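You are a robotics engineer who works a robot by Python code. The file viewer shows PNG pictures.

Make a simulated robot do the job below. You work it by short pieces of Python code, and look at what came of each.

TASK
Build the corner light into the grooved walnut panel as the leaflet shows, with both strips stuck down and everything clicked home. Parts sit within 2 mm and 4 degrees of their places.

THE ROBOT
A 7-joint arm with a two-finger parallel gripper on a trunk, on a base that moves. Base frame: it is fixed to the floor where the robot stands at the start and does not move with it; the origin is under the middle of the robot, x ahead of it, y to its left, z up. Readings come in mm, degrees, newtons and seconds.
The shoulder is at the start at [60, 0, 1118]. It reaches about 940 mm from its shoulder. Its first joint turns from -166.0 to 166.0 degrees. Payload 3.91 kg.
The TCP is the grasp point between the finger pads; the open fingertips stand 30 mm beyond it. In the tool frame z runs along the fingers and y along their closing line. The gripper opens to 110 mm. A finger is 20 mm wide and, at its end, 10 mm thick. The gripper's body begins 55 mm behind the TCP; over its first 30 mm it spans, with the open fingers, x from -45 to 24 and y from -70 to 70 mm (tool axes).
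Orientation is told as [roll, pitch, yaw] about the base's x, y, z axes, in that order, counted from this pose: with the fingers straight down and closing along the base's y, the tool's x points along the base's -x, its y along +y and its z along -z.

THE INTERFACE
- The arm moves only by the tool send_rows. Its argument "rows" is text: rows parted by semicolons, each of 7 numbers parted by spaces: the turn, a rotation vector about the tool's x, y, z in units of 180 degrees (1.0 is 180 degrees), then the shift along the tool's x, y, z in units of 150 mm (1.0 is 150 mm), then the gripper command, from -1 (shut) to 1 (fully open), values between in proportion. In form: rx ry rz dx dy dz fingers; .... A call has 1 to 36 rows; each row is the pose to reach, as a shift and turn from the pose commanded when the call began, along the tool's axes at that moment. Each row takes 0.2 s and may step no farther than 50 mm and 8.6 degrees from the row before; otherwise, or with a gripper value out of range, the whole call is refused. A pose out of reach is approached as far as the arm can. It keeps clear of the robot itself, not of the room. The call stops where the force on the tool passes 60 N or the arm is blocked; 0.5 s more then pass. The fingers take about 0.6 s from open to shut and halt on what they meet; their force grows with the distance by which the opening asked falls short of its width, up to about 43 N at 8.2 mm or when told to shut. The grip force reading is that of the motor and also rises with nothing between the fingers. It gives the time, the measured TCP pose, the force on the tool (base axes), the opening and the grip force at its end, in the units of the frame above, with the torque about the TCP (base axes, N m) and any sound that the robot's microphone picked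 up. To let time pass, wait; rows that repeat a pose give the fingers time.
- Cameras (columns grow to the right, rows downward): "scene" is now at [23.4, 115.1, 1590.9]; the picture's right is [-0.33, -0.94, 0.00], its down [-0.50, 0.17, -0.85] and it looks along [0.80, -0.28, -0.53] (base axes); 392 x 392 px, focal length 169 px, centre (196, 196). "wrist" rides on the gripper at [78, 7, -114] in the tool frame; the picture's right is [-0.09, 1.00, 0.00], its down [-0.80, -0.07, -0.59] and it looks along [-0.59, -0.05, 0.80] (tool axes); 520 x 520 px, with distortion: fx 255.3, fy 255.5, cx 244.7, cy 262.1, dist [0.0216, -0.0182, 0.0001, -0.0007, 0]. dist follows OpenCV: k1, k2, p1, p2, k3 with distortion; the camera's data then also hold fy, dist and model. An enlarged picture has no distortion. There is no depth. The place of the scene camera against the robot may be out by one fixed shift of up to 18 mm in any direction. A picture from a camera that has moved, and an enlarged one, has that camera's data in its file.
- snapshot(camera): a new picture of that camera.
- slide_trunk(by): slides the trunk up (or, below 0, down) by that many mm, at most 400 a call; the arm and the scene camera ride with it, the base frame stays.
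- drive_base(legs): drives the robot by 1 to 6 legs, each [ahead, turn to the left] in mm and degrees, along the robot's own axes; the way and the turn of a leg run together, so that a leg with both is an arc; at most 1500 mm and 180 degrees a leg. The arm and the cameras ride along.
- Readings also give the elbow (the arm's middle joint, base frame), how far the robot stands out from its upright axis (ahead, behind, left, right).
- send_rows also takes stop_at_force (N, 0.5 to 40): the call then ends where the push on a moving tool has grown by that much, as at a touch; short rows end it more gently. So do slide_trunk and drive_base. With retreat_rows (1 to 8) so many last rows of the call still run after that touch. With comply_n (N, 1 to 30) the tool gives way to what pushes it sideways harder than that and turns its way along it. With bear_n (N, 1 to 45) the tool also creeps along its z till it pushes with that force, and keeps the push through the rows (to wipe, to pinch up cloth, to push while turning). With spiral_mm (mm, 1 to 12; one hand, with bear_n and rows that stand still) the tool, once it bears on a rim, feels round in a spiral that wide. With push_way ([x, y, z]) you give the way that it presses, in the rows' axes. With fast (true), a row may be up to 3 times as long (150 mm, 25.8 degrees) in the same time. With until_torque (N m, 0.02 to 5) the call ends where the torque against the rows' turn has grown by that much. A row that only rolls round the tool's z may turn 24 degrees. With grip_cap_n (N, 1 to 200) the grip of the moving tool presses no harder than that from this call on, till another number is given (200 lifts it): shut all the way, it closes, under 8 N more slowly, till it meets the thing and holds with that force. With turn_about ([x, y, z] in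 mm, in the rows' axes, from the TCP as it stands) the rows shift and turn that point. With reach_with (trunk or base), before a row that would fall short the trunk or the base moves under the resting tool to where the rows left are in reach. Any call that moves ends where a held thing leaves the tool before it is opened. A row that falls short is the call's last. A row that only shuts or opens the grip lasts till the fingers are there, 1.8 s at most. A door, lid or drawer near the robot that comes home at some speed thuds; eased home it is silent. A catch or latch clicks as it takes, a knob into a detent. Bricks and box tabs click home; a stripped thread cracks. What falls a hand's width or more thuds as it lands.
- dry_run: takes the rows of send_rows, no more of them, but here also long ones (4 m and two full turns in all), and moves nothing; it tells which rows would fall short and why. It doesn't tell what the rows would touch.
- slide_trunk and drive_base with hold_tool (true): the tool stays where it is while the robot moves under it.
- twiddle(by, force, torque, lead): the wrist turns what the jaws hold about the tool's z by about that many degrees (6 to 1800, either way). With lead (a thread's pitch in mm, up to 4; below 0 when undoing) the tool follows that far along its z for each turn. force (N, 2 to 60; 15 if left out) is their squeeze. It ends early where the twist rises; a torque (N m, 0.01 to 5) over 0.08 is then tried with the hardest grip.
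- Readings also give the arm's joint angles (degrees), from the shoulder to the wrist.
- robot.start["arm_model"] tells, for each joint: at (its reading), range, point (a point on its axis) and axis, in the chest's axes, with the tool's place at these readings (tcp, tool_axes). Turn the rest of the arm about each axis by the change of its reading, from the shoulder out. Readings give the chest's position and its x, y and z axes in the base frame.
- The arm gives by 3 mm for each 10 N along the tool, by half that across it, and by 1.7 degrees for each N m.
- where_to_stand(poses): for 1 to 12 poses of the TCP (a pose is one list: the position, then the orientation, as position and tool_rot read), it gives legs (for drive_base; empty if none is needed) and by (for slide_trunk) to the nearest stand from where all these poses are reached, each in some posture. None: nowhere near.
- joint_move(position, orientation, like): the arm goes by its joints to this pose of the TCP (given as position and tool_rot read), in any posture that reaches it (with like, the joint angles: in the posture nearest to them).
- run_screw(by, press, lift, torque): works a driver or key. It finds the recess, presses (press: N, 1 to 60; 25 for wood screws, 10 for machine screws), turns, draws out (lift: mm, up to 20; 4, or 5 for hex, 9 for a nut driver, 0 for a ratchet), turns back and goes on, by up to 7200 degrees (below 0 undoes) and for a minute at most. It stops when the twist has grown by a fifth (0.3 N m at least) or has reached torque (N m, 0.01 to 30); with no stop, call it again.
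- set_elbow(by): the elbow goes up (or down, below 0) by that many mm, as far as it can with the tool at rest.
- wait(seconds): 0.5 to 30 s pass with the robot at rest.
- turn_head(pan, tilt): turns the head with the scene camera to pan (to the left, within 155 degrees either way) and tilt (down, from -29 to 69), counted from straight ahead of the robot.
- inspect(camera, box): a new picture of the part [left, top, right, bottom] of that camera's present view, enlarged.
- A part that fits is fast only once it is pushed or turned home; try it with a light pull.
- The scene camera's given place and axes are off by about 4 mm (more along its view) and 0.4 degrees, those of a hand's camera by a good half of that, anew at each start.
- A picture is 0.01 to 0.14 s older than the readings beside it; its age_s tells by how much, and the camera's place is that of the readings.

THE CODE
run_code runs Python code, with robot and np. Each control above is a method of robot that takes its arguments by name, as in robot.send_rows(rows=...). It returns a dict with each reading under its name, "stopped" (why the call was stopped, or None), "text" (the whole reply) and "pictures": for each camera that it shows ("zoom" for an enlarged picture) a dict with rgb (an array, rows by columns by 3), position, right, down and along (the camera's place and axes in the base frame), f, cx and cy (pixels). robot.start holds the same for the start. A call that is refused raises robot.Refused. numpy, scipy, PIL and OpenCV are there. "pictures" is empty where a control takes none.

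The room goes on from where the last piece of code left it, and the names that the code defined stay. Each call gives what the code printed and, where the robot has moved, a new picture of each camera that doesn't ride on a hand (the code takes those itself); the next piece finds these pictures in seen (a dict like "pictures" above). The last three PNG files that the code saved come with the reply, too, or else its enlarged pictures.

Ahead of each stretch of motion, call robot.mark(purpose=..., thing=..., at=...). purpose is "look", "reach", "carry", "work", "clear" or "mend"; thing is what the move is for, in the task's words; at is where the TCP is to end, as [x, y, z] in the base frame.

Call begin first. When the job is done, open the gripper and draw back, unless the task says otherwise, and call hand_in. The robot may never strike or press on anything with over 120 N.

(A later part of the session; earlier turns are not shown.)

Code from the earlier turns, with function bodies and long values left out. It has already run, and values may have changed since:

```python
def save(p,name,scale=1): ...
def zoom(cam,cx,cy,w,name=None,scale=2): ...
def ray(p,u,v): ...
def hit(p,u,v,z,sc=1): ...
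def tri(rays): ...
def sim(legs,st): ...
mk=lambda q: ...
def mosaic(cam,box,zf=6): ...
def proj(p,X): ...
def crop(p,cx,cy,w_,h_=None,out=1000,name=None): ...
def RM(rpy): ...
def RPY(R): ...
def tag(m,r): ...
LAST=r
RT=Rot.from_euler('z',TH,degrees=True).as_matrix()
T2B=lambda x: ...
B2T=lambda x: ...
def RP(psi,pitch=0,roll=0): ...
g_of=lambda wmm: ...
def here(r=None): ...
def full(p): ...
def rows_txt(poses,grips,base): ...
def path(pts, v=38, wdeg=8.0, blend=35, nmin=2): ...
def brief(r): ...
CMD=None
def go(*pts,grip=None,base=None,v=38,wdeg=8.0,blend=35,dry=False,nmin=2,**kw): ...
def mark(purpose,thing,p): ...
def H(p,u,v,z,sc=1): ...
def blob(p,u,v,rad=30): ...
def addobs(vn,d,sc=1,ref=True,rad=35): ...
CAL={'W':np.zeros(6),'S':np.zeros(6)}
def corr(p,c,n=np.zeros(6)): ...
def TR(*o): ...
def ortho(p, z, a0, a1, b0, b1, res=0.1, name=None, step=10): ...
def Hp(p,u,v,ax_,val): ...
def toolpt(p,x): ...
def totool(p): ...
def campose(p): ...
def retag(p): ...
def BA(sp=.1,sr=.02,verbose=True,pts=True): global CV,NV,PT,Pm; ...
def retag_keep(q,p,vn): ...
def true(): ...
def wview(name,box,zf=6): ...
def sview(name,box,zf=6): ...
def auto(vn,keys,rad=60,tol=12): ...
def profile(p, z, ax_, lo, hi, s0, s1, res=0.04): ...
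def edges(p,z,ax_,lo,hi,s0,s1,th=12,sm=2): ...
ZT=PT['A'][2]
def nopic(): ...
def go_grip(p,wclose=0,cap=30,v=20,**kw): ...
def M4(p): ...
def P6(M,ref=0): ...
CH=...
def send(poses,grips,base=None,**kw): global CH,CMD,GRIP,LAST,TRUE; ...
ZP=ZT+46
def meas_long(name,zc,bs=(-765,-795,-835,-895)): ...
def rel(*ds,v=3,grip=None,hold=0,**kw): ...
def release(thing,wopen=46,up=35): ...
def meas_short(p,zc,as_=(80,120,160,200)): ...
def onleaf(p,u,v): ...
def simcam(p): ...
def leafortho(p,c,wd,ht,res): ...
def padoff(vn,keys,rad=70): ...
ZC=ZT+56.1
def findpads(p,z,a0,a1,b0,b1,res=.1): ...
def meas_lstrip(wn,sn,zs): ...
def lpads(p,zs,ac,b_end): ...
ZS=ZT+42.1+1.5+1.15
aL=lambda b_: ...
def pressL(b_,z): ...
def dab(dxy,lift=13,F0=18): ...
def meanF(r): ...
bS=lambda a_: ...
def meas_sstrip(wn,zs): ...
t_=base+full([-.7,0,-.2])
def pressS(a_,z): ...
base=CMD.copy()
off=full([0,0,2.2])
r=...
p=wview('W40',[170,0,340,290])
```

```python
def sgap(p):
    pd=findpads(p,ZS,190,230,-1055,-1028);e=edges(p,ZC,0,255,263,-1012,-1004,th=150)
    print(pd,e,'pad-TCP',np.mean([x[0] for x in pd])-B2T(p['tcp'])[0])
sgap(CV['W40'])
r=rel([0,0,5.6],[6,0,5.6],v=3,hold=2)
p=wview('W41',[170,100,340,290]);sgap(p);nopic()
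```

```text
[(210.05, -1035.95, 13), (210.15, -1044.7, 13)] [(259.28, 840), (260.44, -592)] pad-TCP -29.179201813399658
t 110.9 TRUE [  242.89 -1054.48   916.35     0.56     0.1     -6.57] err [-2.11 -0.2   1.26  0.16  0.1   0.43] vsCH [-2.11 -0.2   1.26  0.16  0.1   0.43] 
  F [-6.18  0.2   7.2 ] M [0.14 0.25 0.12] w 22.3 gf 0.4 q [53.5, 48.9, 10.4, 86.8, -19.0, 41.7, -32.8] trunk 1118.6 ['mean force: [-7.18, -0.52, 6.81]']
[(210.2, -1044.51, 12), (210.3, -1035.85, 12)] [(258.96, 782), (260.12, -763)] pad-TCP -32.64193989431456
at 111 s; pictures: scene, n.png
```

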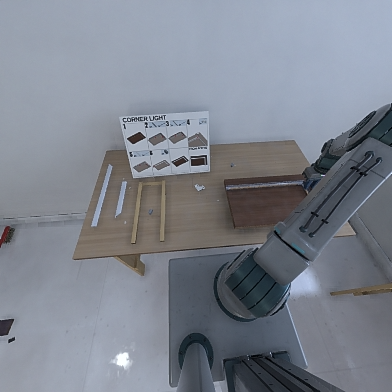

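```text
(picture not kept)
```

```python
base=CMD.copy()
mark('clear','short strip',[243,-1048,955])
r=go([base[0]-2,base[1],935,.4,0,-7],[243,-1046,957,-1,0,-3],base=base,blend=10,v=25)
p=wview('W42',[170,100,400,290]);save(ortho(p,ZS,235,290,-1060,-1000,.08,step=5),'b.png')
mark('reach','corner connector',[319.3,-550.7,872.2])
r=go([319.3,-590,957,-62],[319.3,-550.7,925,-64.8],[319.3,-550.7,884,-64.8],base=CMD,blend=30,grip=34)
p=wview('W43',[170,100,400,290]);save(p,'a.png',.7);CP=['c1','c2','c3','c4'];padoff('W43',CP)
```

```text
t 112.0 TRUE [  243.59 -1045.92   957.52    -1.07    -0.35    -2.82] err [ 0.59  0.08  0.52 -0.07 -0.35  0.18] vsCH [ 0.59  0.08  0.52 -0.07 -0.35  0.18] 
  F [ 0.03  0.1  -0.5 ] M [-0.01 -0.02  0.01] w 22.3 gf 0.1 q [55.5, 45.4, 13.1, 85.9, -15.1, 48.1, -34.6] trunk 1118.3 []
t 115.7 TRUE [ 321.89 -549.86  882.45  -64.79   -0.17    0.38] err [ 2.59  0.84 -1.55  0.01 -0.17  0.38] vsCH [ 2.59  0.84 -1.55  0.01 -0.17  0.38] 
  F [ 0.19 -0.05  0.5 ] M [-0.03  0.01  0.04] w 34.1 gf 0.1 q [-7.0, 42.1, -0.4, 108.8, 0.6, 28.8, 71.8] trunk 1119.1 []
c1 [-0.44  0.02  0.  ] 2248 | c2 [-0.65 -0.17  0.  ] 2243 | c3 [-0.32 -0.1   0.  ] 2690 | c4 [-0.33 -0.1   0.  ] 2972 |
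at 116 s; pictures: scene, b.png, a.png
```

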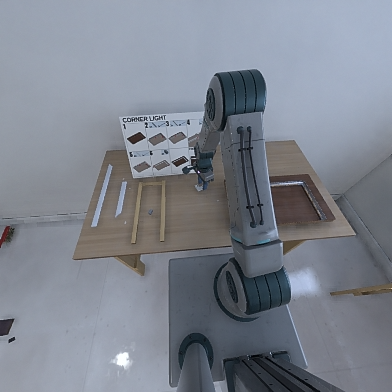

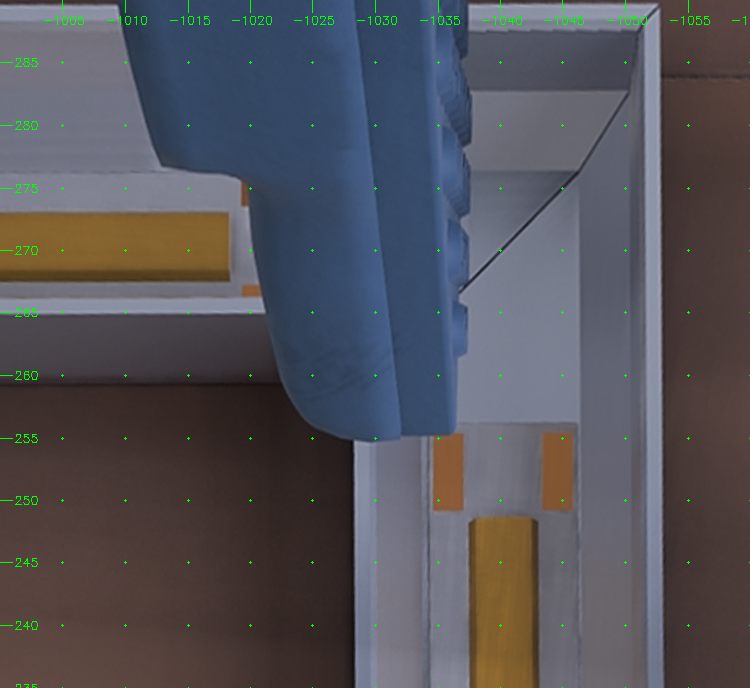

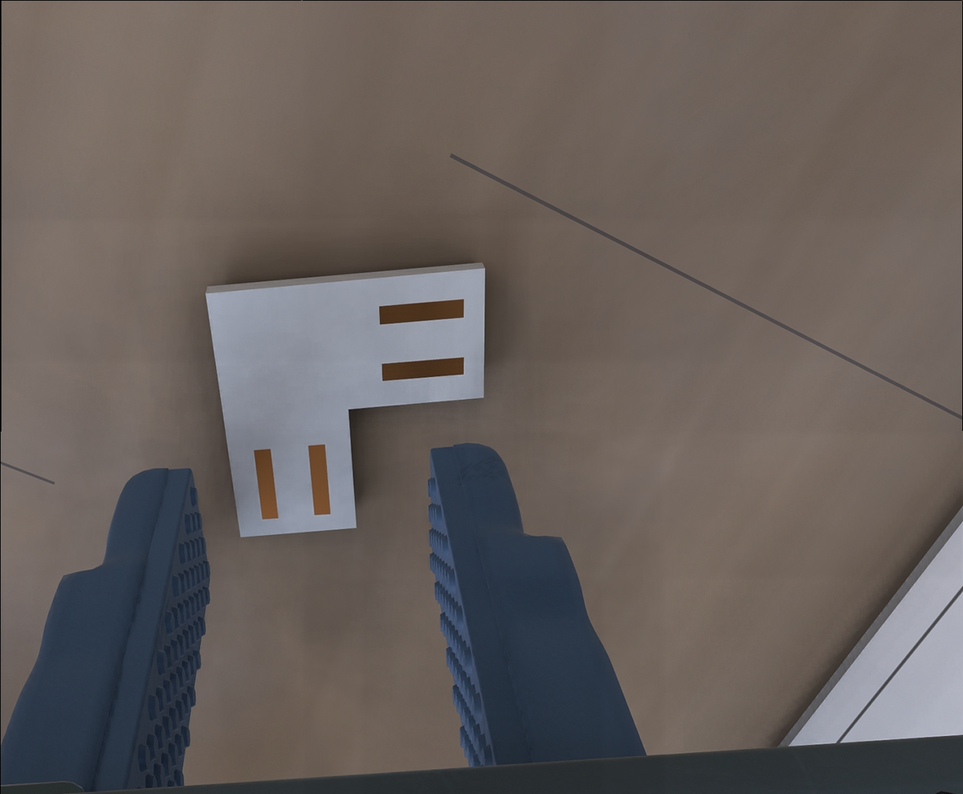

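```python
def inhand(p):
    q=dict(p);q.update({k:v for k,v in corr(simcam([0,0,0,0]),CAL['W']).items() if k in('position','right','down','along')});return q
def conn_meas(p,z):
    q=inhand(p)
    print('across',edges(q,z,1,-16,36,-23,-21,th=150),'along',edges(q,z,0,-38,14,-1,1,th=100),'armA',edges(q,z,0,-38,-5,27.5,28.5,th=100))
conn_meas(CV['W43'],843.6-TRUE[2])
r=go([319.1,-550.8,878,-64.8,-.05,.1],[319.1,-550.8,872.1,-64.8,-.05,.1],base=TRUE,v=6,blend=2)
p=wview('W44',[170,130,340,290]);conn_meas(p,843.6-TRUE[2]);save(p,'a.png',.7)
```

```text
across [(-13.0, 665), (26.68, -866)] along [(-33.08, 505), (-32.16, 357), (-7.68, -391), (4.44, 425), (7.4, -563)] armA []
t 116.7 TRUE [ 318.82 -552.57  873.68  -64.75    0.14   -0.04] err [-0.28 -1.77  1.58  0.05  0.19 -0.14] vsCH [ 2.38 -0.93  0.01  0.06  0.02  0.23] 
  F [ 0.51 -0.04  0.6 ] M [ 0.01 -0.03  0.01] w 34.1 gf 0.0 q [-6.7, 43.0, -0.3, 109.0, 0.7, 28.1, 71.5] trunk 1119.1 []
across [(-8.92, 679), (30.72, -756)] along [(-33.32, 513), (-32.32, 333), (7.24, -607)] armA [(-33.2, 486), (-32.32, 425), (-28.28, -212), (-25.64, 180), (-19.76, -159), (-17.12, 123), (-13.2, -611)]
at 117 s; pictures: scene, a.png
```

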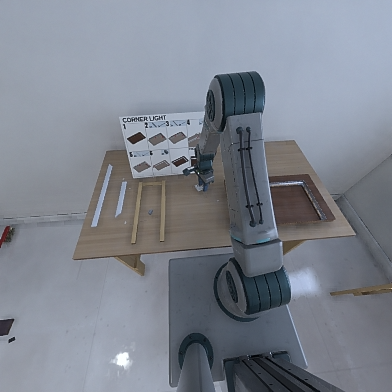

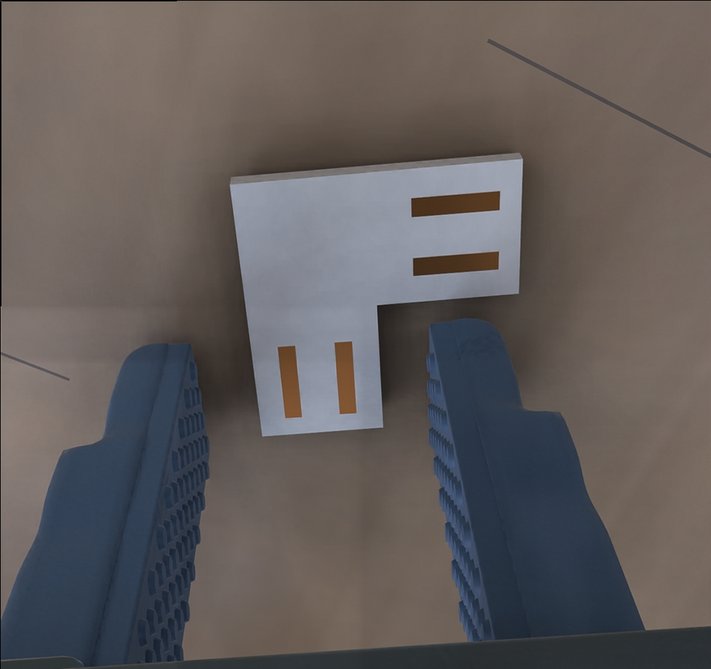

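```python
base=CMD.copy();t_=base+full([.3,.7,-1.3])
r=send([t_,t_,t_],[34,34,0],base,grip_cap_n=18)
p=wview('W45',[170,130,340,290]);conn_meas(p,-28.7);save(p,'a.png',.7)
```

```text
t 118.5 TRUE [ 319.93 -551.61  870.59  -64.78    0.07   -0.15] err [ 0.53 -1.51 -0.21  0.02  0.12 -0.25] vsCH [ 3.2  -0.67 -1.78  0.03 -0.05  0.13] 
  F [-0.58  0.16  0.4 ] M [0.   0.01 0.  ] w 18.1 gf 15.5 q [-6.8, 43.4, -0.4, 108.7, 0.7, 27.9, 71.5] trunk 1119.1 ['mean force: [0.43, 0.32, 0.09]']
across [(-9.8, 669), (30.28, -686)] along [(-32.72, 511), (-31.72, 360), (8.28, -400)] armA [(-32.68, 460), (-31.8, 365), (-12.44, -563)]
at 119 s; pictures: scene, a.png
```

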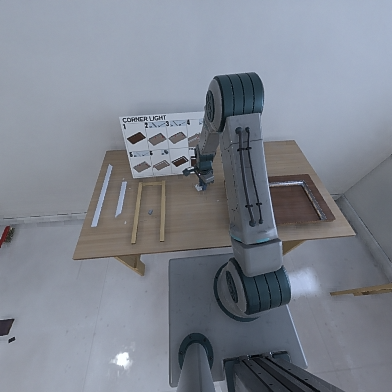

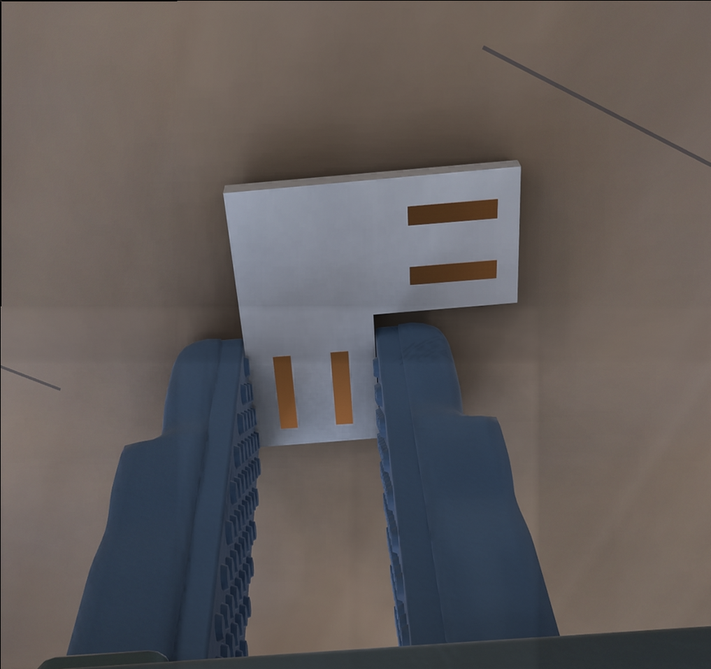

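```python
mark('carry','corner connector',[270.35,-1017.95,925.5])
base=P6(CH,CMD[3])
r=go([base[0],base[1]-5,950,-55],[272,-985,955,84],[269.3,-1017.9,931.5,90.3],base=base,blend=45,wdeg=8.3)
p=wview('W46',[150,100,420,290]);conn_meas(p,-27);save(p,'a.png',.7)
```

```text
t 123.4 TRUE [  269.11 -1016.96   929.76    89.93     0.03    -0.33] err [-0.19  0.94 -1.74 -0.37  0.03 -0.33] vsCH [-0.19  0.94 -1.74 -0.37  0.03 -0.33] 
  F [-0.11 -0.38 -0.3 ] M [-0.02 -0.02  0.01] w 18.1 gf 15.1 q [66.8, 53.7, 36.6, 84.9, -36.6, 53.4, -108.4] trunk 1118.7 []
across [(-11.28, 472), (-9.64, 886), (29.96, -345)] along [(-35.6, 442), (-34.52, -455), (-33.28, 759), (7.28, -453)] armA [(-35.76, 312), (-34.72, 253), (-34.48, -597), (-33.92, 257), (-33.24, 938), (-13.2, -1119)]
at 123 s; pictures: scene, a.png
```

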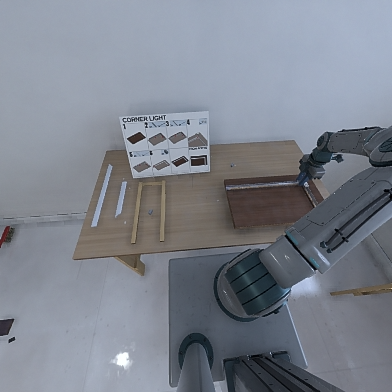

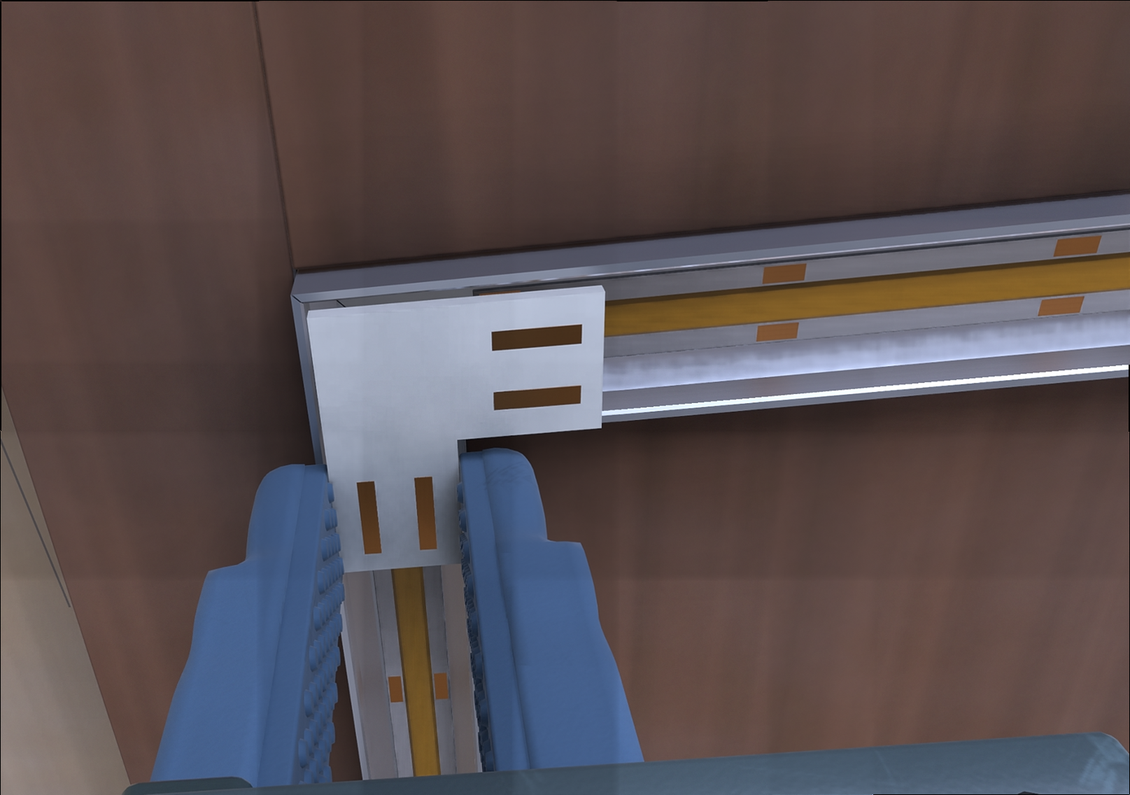

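```python
def corner_meas(p):
    q=inhand(p);z=ZC-B2T(p['tcp'])[2]
    for y in(36,90):
        e=edges(q,z,0,-42,-8,y-2,y+2,th=150);print('short ch y',y,e[:4],e[-3:])
    for x in(-25,22,45):
        e=edges(q,z,1,-16,16,x-2,x+2,th=200);print('long ch x',x,e[:3],e[-3:])
corner_meas(CV['W46']);nopic()
```

```text
short ch y 36 [(-35.88, 298), (-32.12, 486), (-31.88, -641), (-31.28, 343)] [(-11.96, 926), (-11.24, -983), (-10.08, -644)]
short ch y 90 [(-36.24, 309), (-33.6, 243), (-32.48, 368), (-32.24, -573)] [(-12.32, 962), (-11.56, -1043), (-10.44, -606)]
long ch x -25 [(-12.36, 525), (-10.56, 776), (15.4, -633)] [(-12.36, 525), (-10.56, 776), (15.4, -633)]
long ch x 22 [(-11.6, 278), (-5.4, -203), (-2.36, -295)] [(-5.4, -203), (-2.36, -295), (2.84, 265)]
long ch x 45 [(-15.76, -211), (-12.0, 677), (-5.12, 206)] [(-2.28, -461), (2.92, 316), (10.4, -425)]
at 123 s; pictures: n.png
```

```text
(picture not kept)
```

```python
r=rel([.7,1.2,-2,.35],[.7,1.2,-3.8,.35],v=4,hold=1)
p=wview('W47',[150,130,420,290]);corner_meas(p);print(findpads(inhand(p),ZS-TRUE[2],-32,-12,40,120),findpads(inhand(p),ZS-TRUE[2],30,60,-8,8));save(crop(p,560,450,700,620,900),'a.png')
```

```text
t 124.1 TRUE [  269.24 -1014.73   928.58    90.51    -0.06    -0.25] err [-0.76  1.97  0.88 -0.14 -0.06 -0.25] vsCH [-0.76  1.97  0.88 -0.14 -0.06 -0.25] 
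  F [-0.04  0.22 -0.2 ] M [-0.01 -0.02  0.05] w 18.1 gf 14.6 q [66.6, 54.0, 36.5, 85.1, -36.8, 53.1, -108.6] trunk 1118.7 []
short ch y 36 [(-37.24, 296), (-33.48, 227), (-33.24, -376), (-32.88, -300)] [(-13.16, 960), (-12.4, -1037), (-11.28, -649)]
short ch y 90 [(-37.08, 318), (-34.52, 251), (-33.36, 151), (-33.12, -384)] [(-13.0, 962), (-12.24, -1044), (-11.08, -587)]
long ch x -25 [(-11.0, 544), (-10.44, 834), (15.36, -688)] [(-11.0, 544), (-10.44, 834), (15.36, -688)]
long ch x 22 [(-11.48, -303), (-11.2, 688), (-1.48, -328)] [(-1.48, -328), (3.8, 235), (9.6, -225)]
long ch x 45 [(-11.28, 633), (-4.44, 242), (-1.56, -471)] [(-1.56, -471), (3.68, 317), (10.4, -255)]
[(-27.38, 61.82, 14), (-18.57, 61.83, 14), (-27.25, 104.55, 14), (-18.45, 104.51, 14)] [(44.92, -3.7, 14), (44.99, 5.12, 14)]
at 124 s; pictures: scene, a.png
```

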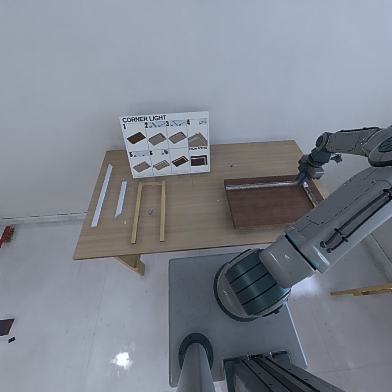

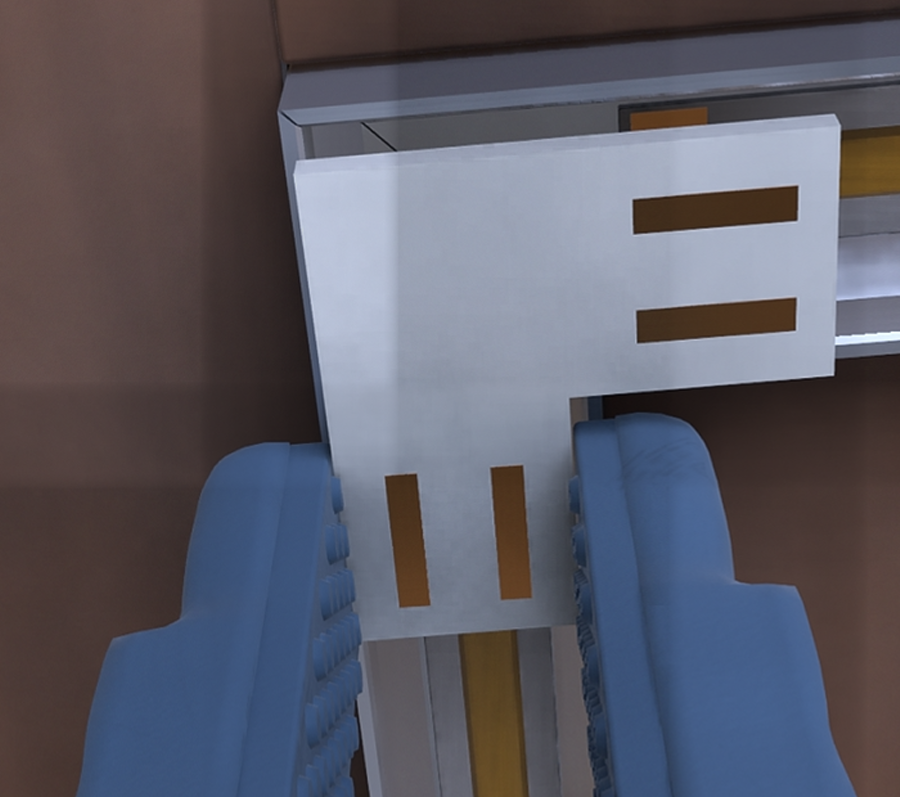

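```python
r=rel([-.8,-1.1,0,0],v=4,hold=1)
def corner2(p):
    q=inhand(p);zt=B2T(p['tcp'])[2]
    for i in range(2):
        pd=findpads(q,ZS-zt,-32,-12,40,120);sp=np.mean([x[1] for x in pd[2:]])-np.mean([x[1] for x in pd[:2]]);zt-=(1-42/sp)*(zt+116-ZS)
    print('z',zt,pd,findpads(q,ZS-zt,30,60,-8,8))
    for y in(36,90): print('short centre',edges(q,ZC-zt,0,-18,-8,y-2,y+2,th=250)[-1][0]-11.52)
    for x in(-31,22,42): print('long centre',max(edges(q,ZC-zt,1,-14,-9,x-1,x+1,th=200),key=lambda e:e[1])[0]+11.52)
p=wview('W48',[150,130,420,290]);corner2(p);save(crop(p,560,450,700,620,600),'a.png')
```

```text
t 124.7 TRUE [  269.56 -1016.22   925.61    90.43     0.06    -0.16] err [ 0.36  1.58 -2.09 -0.22  0.06 -0.16] vsCH [ 0.36  1.58 -2.09 -0.22  0.06 -0.16] 
  F [-0.19  0.05 -0.2 ] M [-0.01  0.    0.02] w 18.1 gf 15.5 q [66.6, 54.1, 36.5, 84.7, -36.8, 53.3, -108.8] trunk 1118.7 []
z 925.548481261323 [(-26.16, 60.72, 14), (-17.5, 60.74, 13), (-26.06, 102.73, 14), (-17.37, 102.77, 14)] [(44.98, -3.68, 13), (45.02, 4.98, 14)]
short centre -21.92
short centre -21.759999999999998
long centre 0.6799999999999997
long centre 0.5199999999999996
long centre 0.4399999999999995
at 125 s; pictures: scene, a.png
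```

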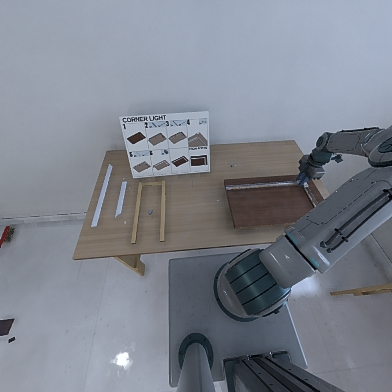

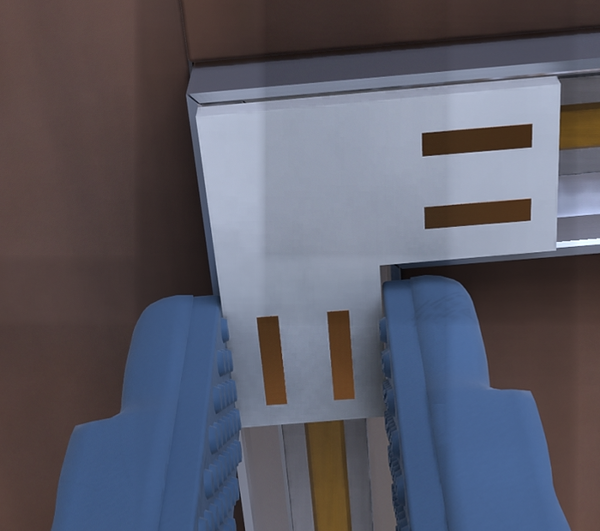

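```python
r=rel([-.45,.45,-.2,0],[-.45,.45,-.9,0],v=4,hold=1)
p=wview('W49',[150,130,420,290]);corner2(p);save(crop(p,560,450,700,620,600),'a.png')
```

```text
t 125.4 TRUE [  270.86 -1016.1    925.73    90.43     0.05    -0.28] err [ 2.11  1.25 -1.07 -0.22  0.05 -0.28] vsCH [ 2.11  1.25 -1.07 -0.22  0.05 -0.28] 
  F [-0.37  0.52  0.6 ] M [ 0.03  0.01 -0.01] w 18.1 gf 14.7 q [66.6, 54.2, 36.5, 84.8, -36.9, 53.1, -108.7] trunk 1118.7 []
z 924.4348737106033 [(-27.05, 60.75, 14), (-18.4, 60.75, 13), (-26.95, 102.74, 14), (-18.26, 102.78, 14)] [(44.02, -3.6, 13), (44.12, 5.06, 14)]
short centre -22.84
short centre -22.64
long centre 0.7599999999999998
long centre 0.5599999999999987
long centre 0.5199999999999996
at 125 s; pictures: scene, a.png
```

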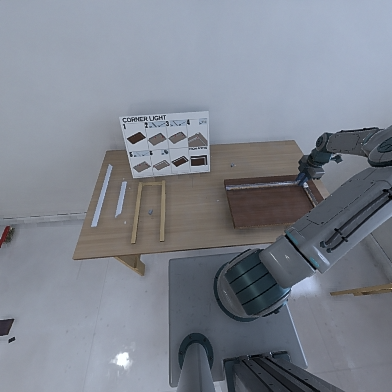

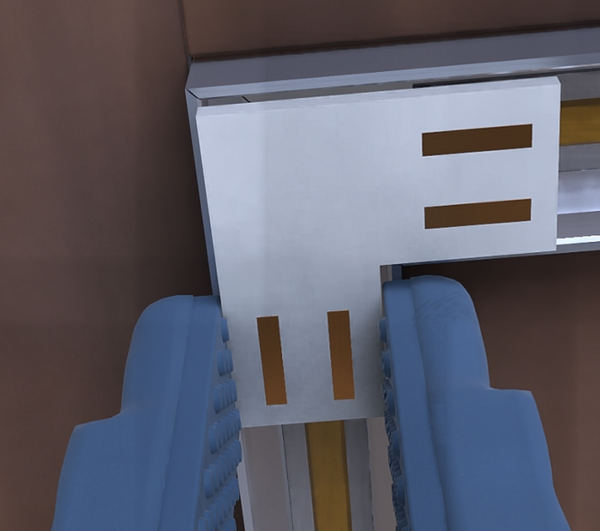

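```python
r=rel([-.6,0,-.2,0],v=4,hold=1)
p=wview('W50',[150,130,420,290]);corner2(p);save(crop(p,560,450,700,620,600),'a.png')
```

```text
t 126.1 TRUE [  270.2  -1016.77   925.15    90.43    -0.04    -0.28] err [ 2.05  0.58 -1.45 -0.22 -0.04 -0.28] vsCH [ 2.05  0.58 -1.45 -0.22 -0.04 -0.28] 
  F [0.62 0.34 1.1 ] M [-0.02 -0.    0.  ] w 18.1 gf 14.7 q [66.7, 54.1, 36.5, 85.0, -36.8, 53.0, -108.7] trunk 1118.7 []
z 924.4577867200418 [(-27.14, 59.73, 14), (-18.5, 59.73, 13), (-27.05, 101.7, 14), (-18.37, 101.73, 14)] [(43.95, -4.6, 13), (43.99, 4.04, 14)]
short centre -22.88
short centre -22.72
long centre 1.5599999999999987
long centre -0.40000000000000036
long centre -0.4800000000000004
at 126 s; pictures: scene, a.png
```

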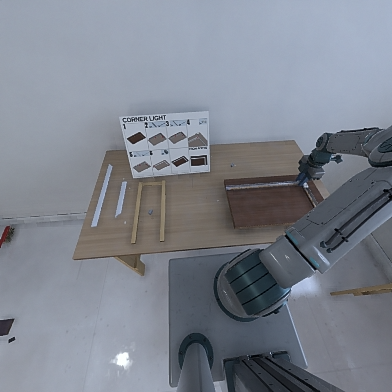

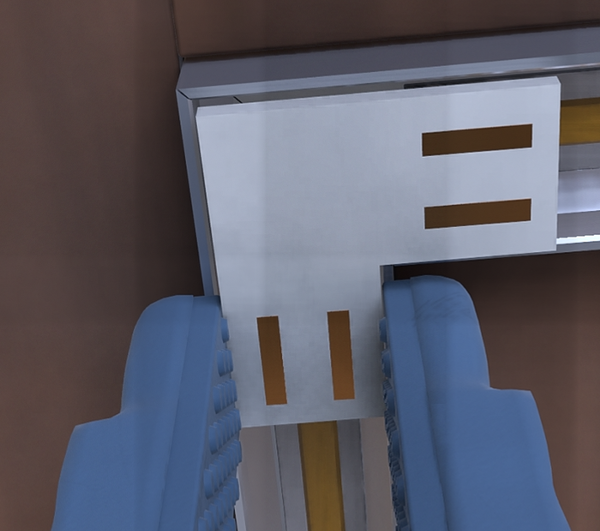

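```python
r=send([CMD],24,CMD)
p=wview('W51',[150,130,420,290]);corner2(p);save(crop(p,560,450,700,620,900),'a.png')
```

```text
t 127.0 TRUE [  270.25 -1017.17   924.78    90.43    -0.06    -0.26] err [ 2.1   0.18 -1.82 -0.22 -0.06 -0.26] vsCH [ 2.1   0.18 -1.82 -0.22 -0.06 -0.26] 
  F [ 0.04 -0.22  0.  ] M [ 0.02 -0.01 -0.03] w 24.3 gf 0.1 q [66.7, 54.1, 36.4, 85.0, -36.8, 53.1, -108.7] trunk 1118.7 ['mean force: [0.22, -0.1, 0.16]']
z 924.1607627883632 [(-26.82, 59.76, 14), (-18.15, 59.75, 13), (-26.73, 101.77, 14), (-18.03, 101.77, 14)] [(44.28, -4.58, 13), (44.33, 4.08, 14)]
short centre -22.56
short centre -22.4
long centre -0.2400000000000002
long centre -0.40000000000000036
long centre -0.4800000000000004
at 127 s; pictures: scene, a.png
```

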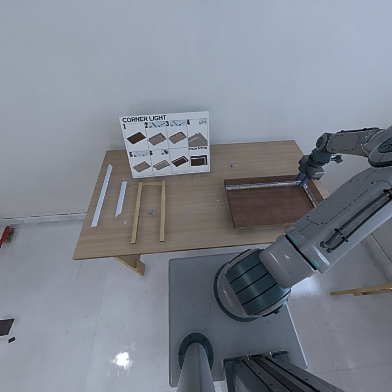

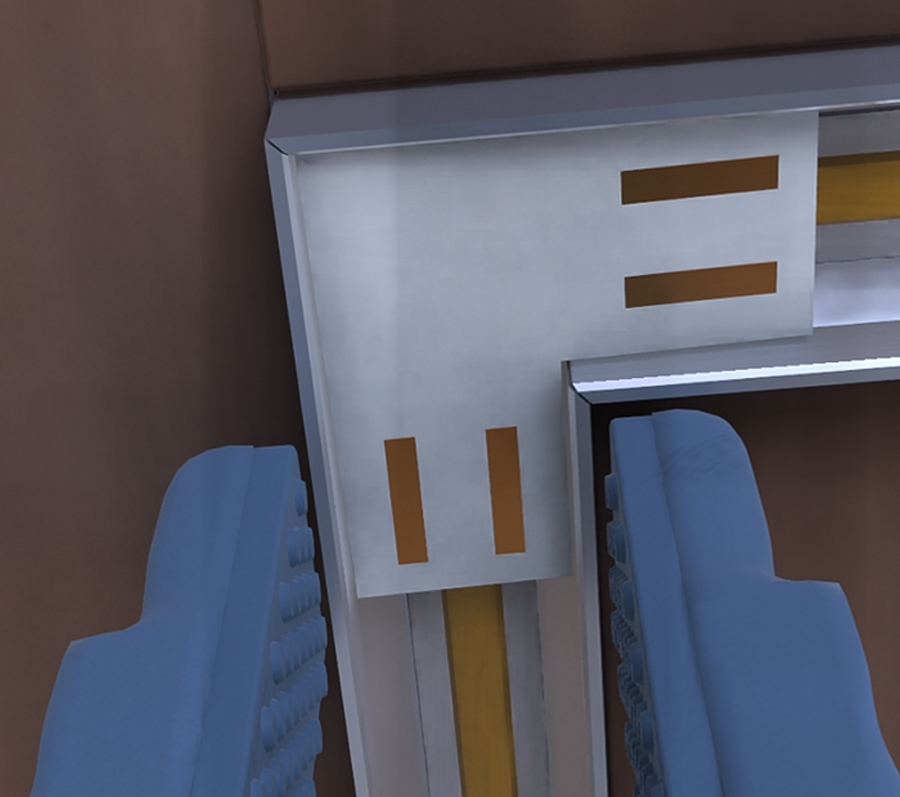

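```python
def conn_z(p,zt):
    q=inhand(p);out=[]
    for z in(889,890,891):
        out.append((z,findpads(q,z-zt,-45,30,-12,45)))
    return out
for o in conn_z(CV['W51'],924.2):print(o)
mark('work','corner connector',[285.5,-1034.7,920.3])
r=rel([0,0,4],[15.3,-16.6,4],[15.3,-16.6,-13],v=8,hold=2)
p=wview('W52',[150,130,420,290]);save(crop(p,700,550,800,620,900),'a.png')
```

```text
(889, [(-1.4, 3.85, 28), (-1.2, -4.65, 27), (-26.53, 21.04, 25), (-18.19, 20.69, 27)])
(890, [(-1.94, 3.85, 27), (-1.63, -4.6, 28), (-26.86, 20.93, 25), (-18.57, 20.61, 27)])
(891, [(-2.41, 3.86, 27), (-2.2, -4.55, 27), (-27.21, 20.83, 24), (-18.97, 20.55, 26)])
t 128.9 TRUE [  283.02 -1033.82   921.44    90.46     0.16     0.08] err [-0.43  0.13  7.84 -0.19  0.16  0.08] vsCH [-0.43  0.13  7.84 -0.19  0.16  0.08] 
  F [-0.26  0.18 16.  ] M [0.02 0.36 0.  ] w 24.4 gf 0.5 q [64.9, 57.4, 35.9, 78.5, -36.8, 55.9, -110.5] trunk 1117.5 ['mean force: [-1.61, 0.17, 16.92]', 'heard: snap']
at 129 s; pictures: scene, a.png
```

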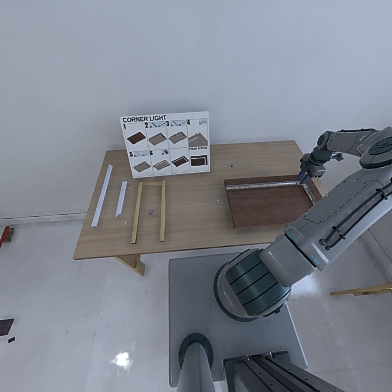

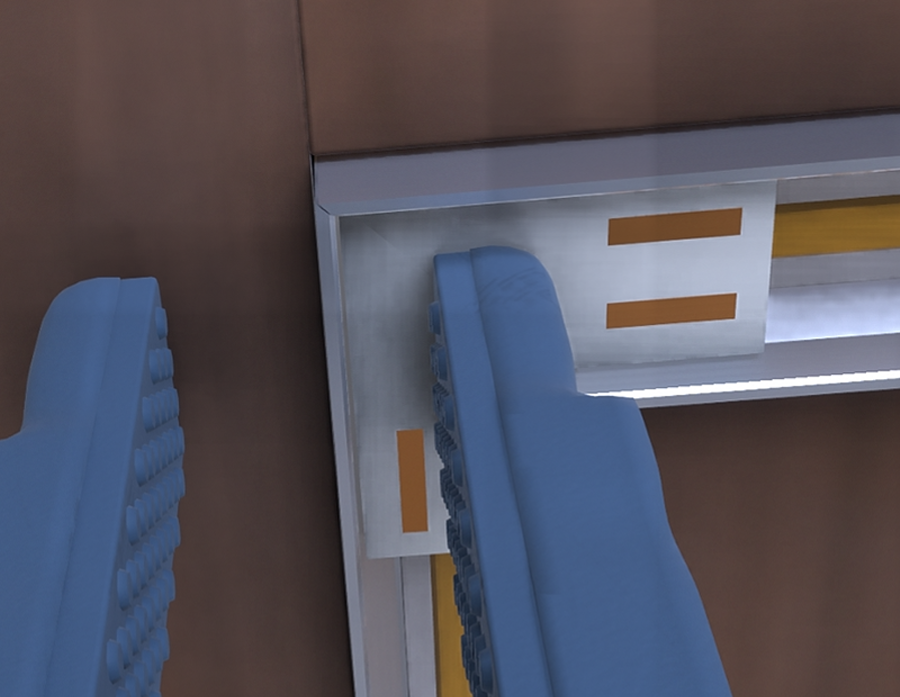

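```python
pa=sview('S52',[82,158,147,232])
z=ZT+5.5
t1=np.hstack([ortho(pa,z,375,415,-165,-125),ortho(pa,z,175,215,-165,-125),ortho(pa,z,505,545,-60,-20),ortho(pa,z,125,165,-62,-22)]);save(t1,'a.png')
a1=crop(CV['W20'],1150/.5,35/.5,240,140,720)['rgb'];c=proj(pa,T2B([146,-42,z]));a2=crop(pa,*c,48,28,720)['rgb'];save(np.hstack([a1,a2]),'b.png')
for a_ in(230,380):print(edges(pa,z,1,-165,-125,a_-10,a_+10,th=20,sm=8))
for a_ in(160,270,490):print(edges(pa,z,1,-62,-20,a_-10,a_+10,th=20,sm=8))
```

```text
[(-156.36, -21), (-154.4, 151), (-130.92, -129), (-129.36, 22)]
[(-153.56, 117), (-130.16, -100)]
[(-56.8, 138), (-33.28, -112)]
[(-56.4, 131), (-32.84, -102)]
[(-55.48, 132), (-53.44, -20), (-32.04, -93)]
at 129 s; pictures: a.png, b.png
```

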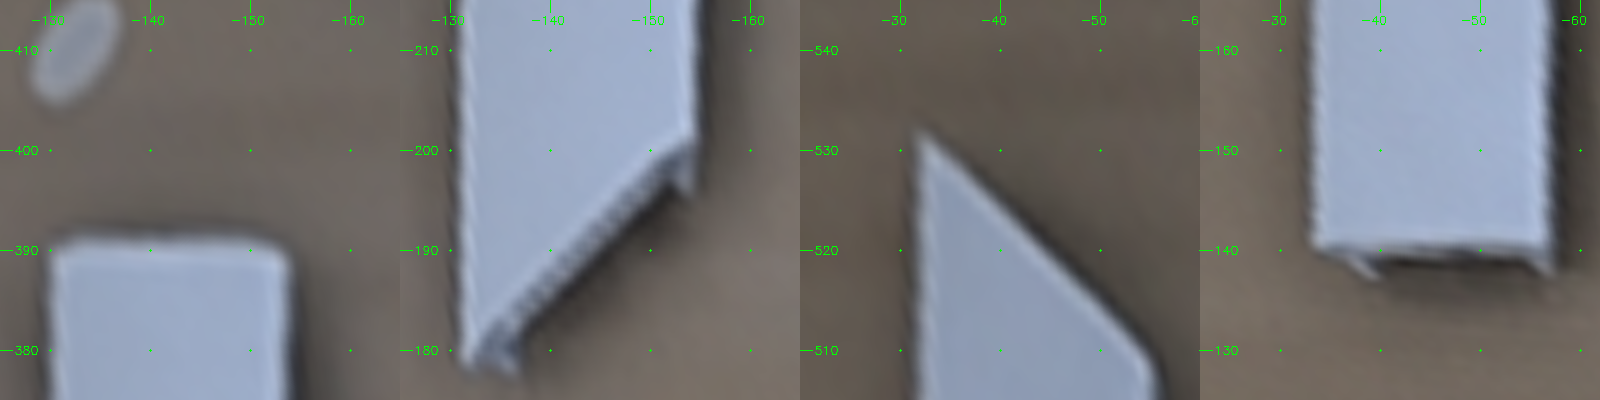

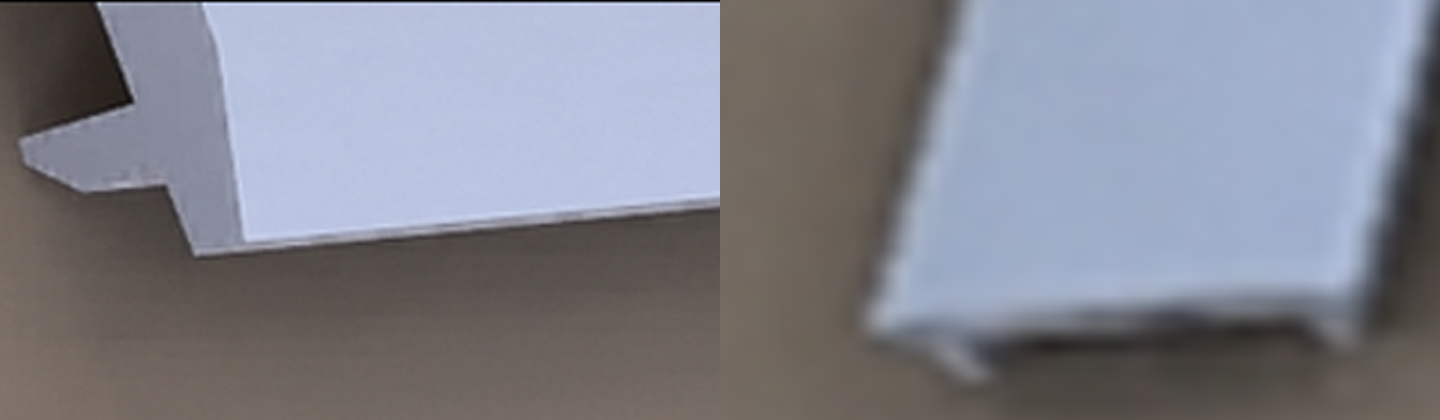

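```python
q=crop(CV['W20'],1150/.5,35/.5,240,140,720)
foot=H(q,25,160,ZT+.6);n_=np.array([1,1,0])/2**.5
def onpl(q,u,v,x0,n_):
    o,d=ray(q,u,v);o=B2T(o);d=d@RT;return o+d*((x0-o)@n_)/(d@n_)
print(foot,[onpl(q,u,v,foot,n_)-foot for u,v in[(20,141),(82,190),(165,182),(195,256),(246,240),(134,101),(219,44)]])
base=P6(CH,CMD[3])
mark('reach','short cover',[301,-142.3,871])
r=go([base[0],base[1],965,91],[301,-190,955,178],[301,-142.3,925,180.3],[301,-142.3,885,180.3],base=base,blend=35,grip=40)
p=wview('W53',[20,0,350,290]);save(p,'a.png',.5)
```

```text
[ 198.95 -151.72  838.52] [array([-0.37,  0.37,  0.07]), array([ 0.86, -0.86,  1.38]), array([ 1.18, -1.18,  3.91]), array([ 2.65, -2.65,  3.99]), array([ 2.64, -2.64,  5.64]), array([-0.4 ,  0.4 ,  3.89]), array([-0.89,  0.89,  6.88])]
t 135.0 TRUE [ 303.51 -141.36  884.51  180.36    0.35   -0.2 ] err [ 2.51  0.94 -0.49  0.06  0.35 -0.2 ] vsCH [ 2.51  0.94 -0.49  0.06  0.35 -0.2 ] 
  F [-0.04 -0.51 -0.2 ] M [-0.02 -0.01  0.04] w 40.1 gf 0.1 q [-22.3, 72.1, 49.5, 62.6, -52.7, 65.7, -109.4] trunk 1118.3 []
at 135 s; pictures: scene, a.png
```

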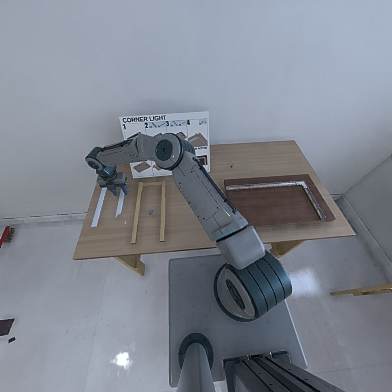

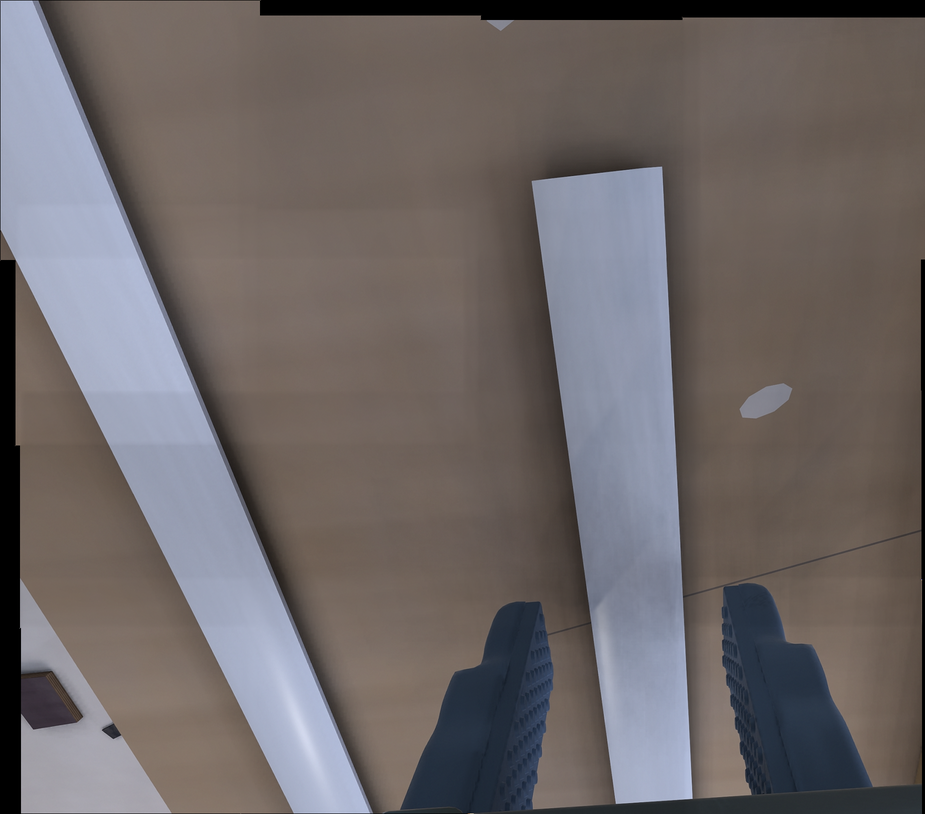

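```python
print(B2T(LAST['elbow']))
def cov_meas(p,z,xs=(-80,-40,25),end=True):
    q=inhand(p);out=[]
    for x in xs:
        e=edges(q,z,1,-17,17,x-3,x+3,th=250);lo=max(e,key=lambda t:t[1])[0];hi=min(e,key=lambda t:t[1])[0]
        wd=hi-lo;zz=116.2-(116.2-z)*23.04/wd;yc=7.9+((lo+hi)/2-7.9)*23.04/wd;out.append((x,round(wd,2),round(zz,2),round(yc,2)))
    print(out,edges(q,z,0,-100,-80,-9,-7,th=150) if end else '');return np.array(out)
o=cov_meas(CV['W53'],843.6-TRUE[2])
dz=o[:,2].mean()+27.9;dy=np.interp(0,o[:,0],o[:,3]);print(dz,dy)
r=rel([-1.5,-dy,dz*.5,0,-.3,.2],[-1.5,-dy,dz,0,-.3,.2],v=6)
p=wview('W54',[170,0,340,290]);o=cov_meas(p,-27.9);nopic()
```

```text
[ 165.28 -446.57 1210.2 ]
[(-80, 23.0, np.float64(-41.18), 0.49), (-40, 23.04, np.float64(-40.91), 0.44), (25, 23.08, np.float64(-40.64), 0.43)] [(-84.4, 885)]
-13.010000000000005 0.4338461538461538
t 136.1 TRUE [ 302.17 -141.27  872.76  180.35   -0.21   -0.06] err [ 2.67  1.46  0.77  0.05  0.09 -0.26] vsCH [ 2.67  1.46  0.77  0.05  0.09 -0.26] 
  F [0.15 0.16 0.2 ] M [0.02 0.02 0.02] w 40.1 gf 0.1 q [-22.4, 73.2, 49.1, 62.5, -52.7, 65.0, -109.5] trunk 1118.3 []
[(-80, 23.04, -27.9, 0.52), (-40, 23.0, -28.15, 0.53), (25, 22.96, -28.4, 0.49)] [(-86.4, 797)]
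at 136 s; pictures: scene, n.png
```

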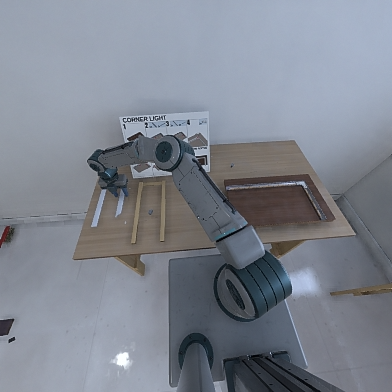

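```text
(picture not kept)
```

```python
base=CMD.copy();t_=base+full([0,-.3,-.3]);r=send([t_,t_],[40,0],base,grip_cap_n=24)
p=wview('W55',[170,0,340,290]);o=cov_meas(p,-27.9)
if 20<r['width']<24:
    mark('carry','short cover',[157,-1041.35,924])
    base=CMD.copy()
    r=go([base[0]-2,base[1]-3,958,177],[270,-600,965,92],[165,-1010,960,5],[156,-1041.35,934,.35],base=base,blend=45,wdeg=8.3)
    print(B2T(LAST['elbow']))
    p=wview('W56',[100,0,345,290]);save(p,'a.png',.5)
```

```text
t 137.5 TRUE [ 303.21 -141.92  871.85  180.26   -0.21   -0.08] err [ 3.71  1.11  0.16 -0.04  0.09 -0.28] vsCH [ 3.71  1.11  0.16 -0.04  0.09 -0.28] 
  F [-0.85 -0.8   0.7 ] M [-0.01  0.04  0.03] w 22.0 gf 20.6 q [-22.4, 73.2, 49.0, 62.5, -52.7, 64.9, -109.5] trunk 1118.3 []
[(-80, 23.12, -27.4, 0.03), (-40, 23.08, -27.65, -0.01), (25, 23.04, -27.9, -0.08)] [(-86.52, 930)]
t 143.6 TRUE [  158.   -1040.23   933.35     0.12    -0.2     -0.07] err [ 2.    1.12 -0.65 -0.23 -0.2  -0.07] vsCH [ 2.    1.12 -0.65 -0.23 -0.2  -0.07] 
  F [ 0.55 -0.99  0.2 ] M [-0.01  0.    0.03] w 22.0 gf 21.4 q [64.7, 41.9, 14.7, 98.8, -14.9, 41.0, -41.6] trunk 1117.7 []
[ -28.49 -860.72 1377.4 ]
at 144 s; pictures: scene, a.png
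```

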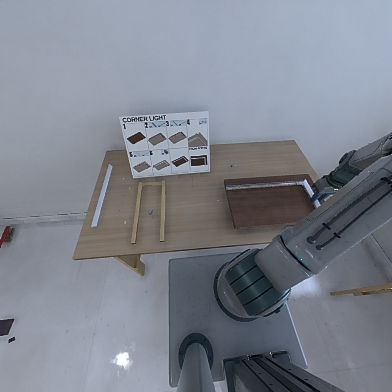

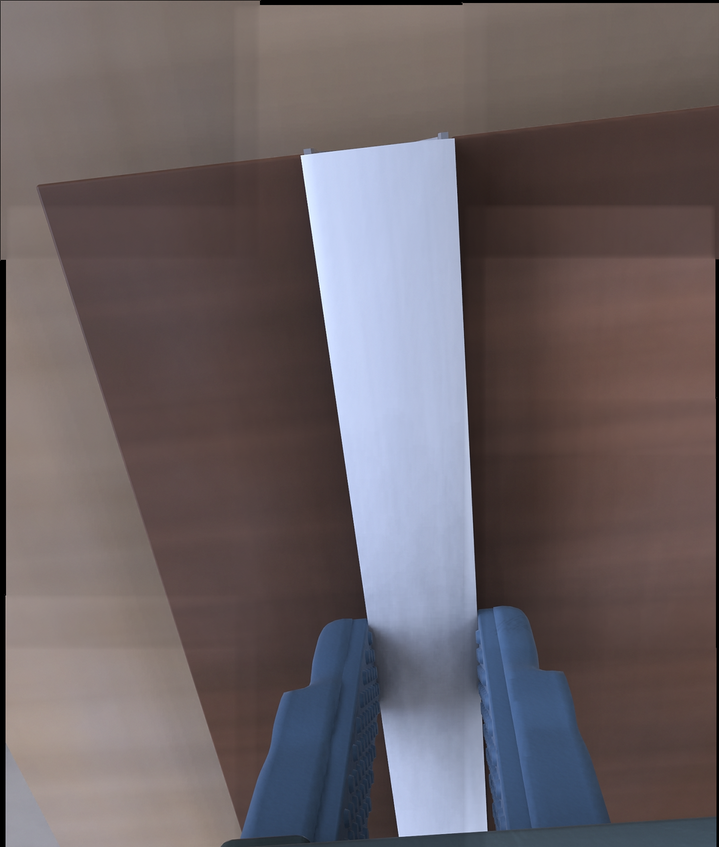

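```python
def short_ref(p):
    q=inhand(p);zt=B2T(p['tcp'])[2]
    print('panel right edge',[(x,edges(q,ZP+.2-zt,1,-66,-55,x-3,x+3,th=60)) for x in(-80,-20,40)])
    print('panel near edge',[(y,edges(q,ZP+.2-zt,0,-94,-80,y-4,y+4,th=60)) for y in(-50,-20,20,45)])
    return q,zt
o=cov_meas(p,-27.7);q,zt=short_ref(p)
print(edges(q,ZC-zt,1,-15,15,-87.8,-87.4,th=100),edges(q,ZC-zt,0,-92,-85,9.5,10,th=100));nopic()
```

```text
[(-80, 23.12, -27.2, 0.03), (-40, 23.08, -27.45, -0.01), (25, 23.04, -27.7, -0.08)] [(-86.48, 1098)]
panel right edge [(-80, [(-61.2, -190), (-60.84, -206)]), (-20, [(-60.92, -137)]), (40, [(-60.6, -249)])]
panel near edge [(-50, [(-87.76, -322), (-87.52, 68)]), (-20, [(-87.84, -247)]), (20, [(-87.96, -197)]), (45, [(-88.04, -156)])]
[(-12.4, 309), (-11.2, -385), (9.4, 365), (9.84, -267), (11.04, -244)] [(-87.96, 385), (-87.16, 428)]
at 144 s; pictures: n.png
```

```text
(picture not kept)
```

```python
r=rel([-1.2,-.3,-5.5,.35],v=6,hold=1)
p=wview('W57',[100,0,345,290]);q,zt=short_ref(p);print([(x,edges(q,ZC-zt,1,8,15,x-3,x+3,th=100)) for x in(-80,-40,30)]);save(crop(p,760,330,500,300,700),'a.png')
```

```text
t 144.3 TRUE [  157.16 -1040.87   925.99     0.63    -0.17    -0.03] err [ 2.36  0.78 -2.51 -0.07 -0.17 -0.03] vsCH [ 2.36  0.78 -2.51 -0.07 -0.17 -0.03] 
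  F [-0.89 -0.58  0.5 ] M [-0.01  0.02 -0.01] w 22.0 gf 21.1 q [64.9, 42.3, 14.7, 99.0, -15.1, 40.4, -42.1] trunk 1117.7 []
panel right edge [(-80, [(-59.36, -205), (-59.0, -216)]), (-20, [(-59.64, -132)]), (40, [(-59.92, -227)])]
panel near edge [(-50, [(-86.44, -349), (-86.2, 75)]), (-20, [(-86.2, -220)]), (20, [(-85.92, -202)]), (45, [(-85.76, -151)])]
[(-80, [(11.72, -814), (12.12, -272)]), (-40, [(11.72, -1246)]), (30, [(11.6, -952), (12.16, 207)])]
at 144 s; pictures: scene, a.png
```

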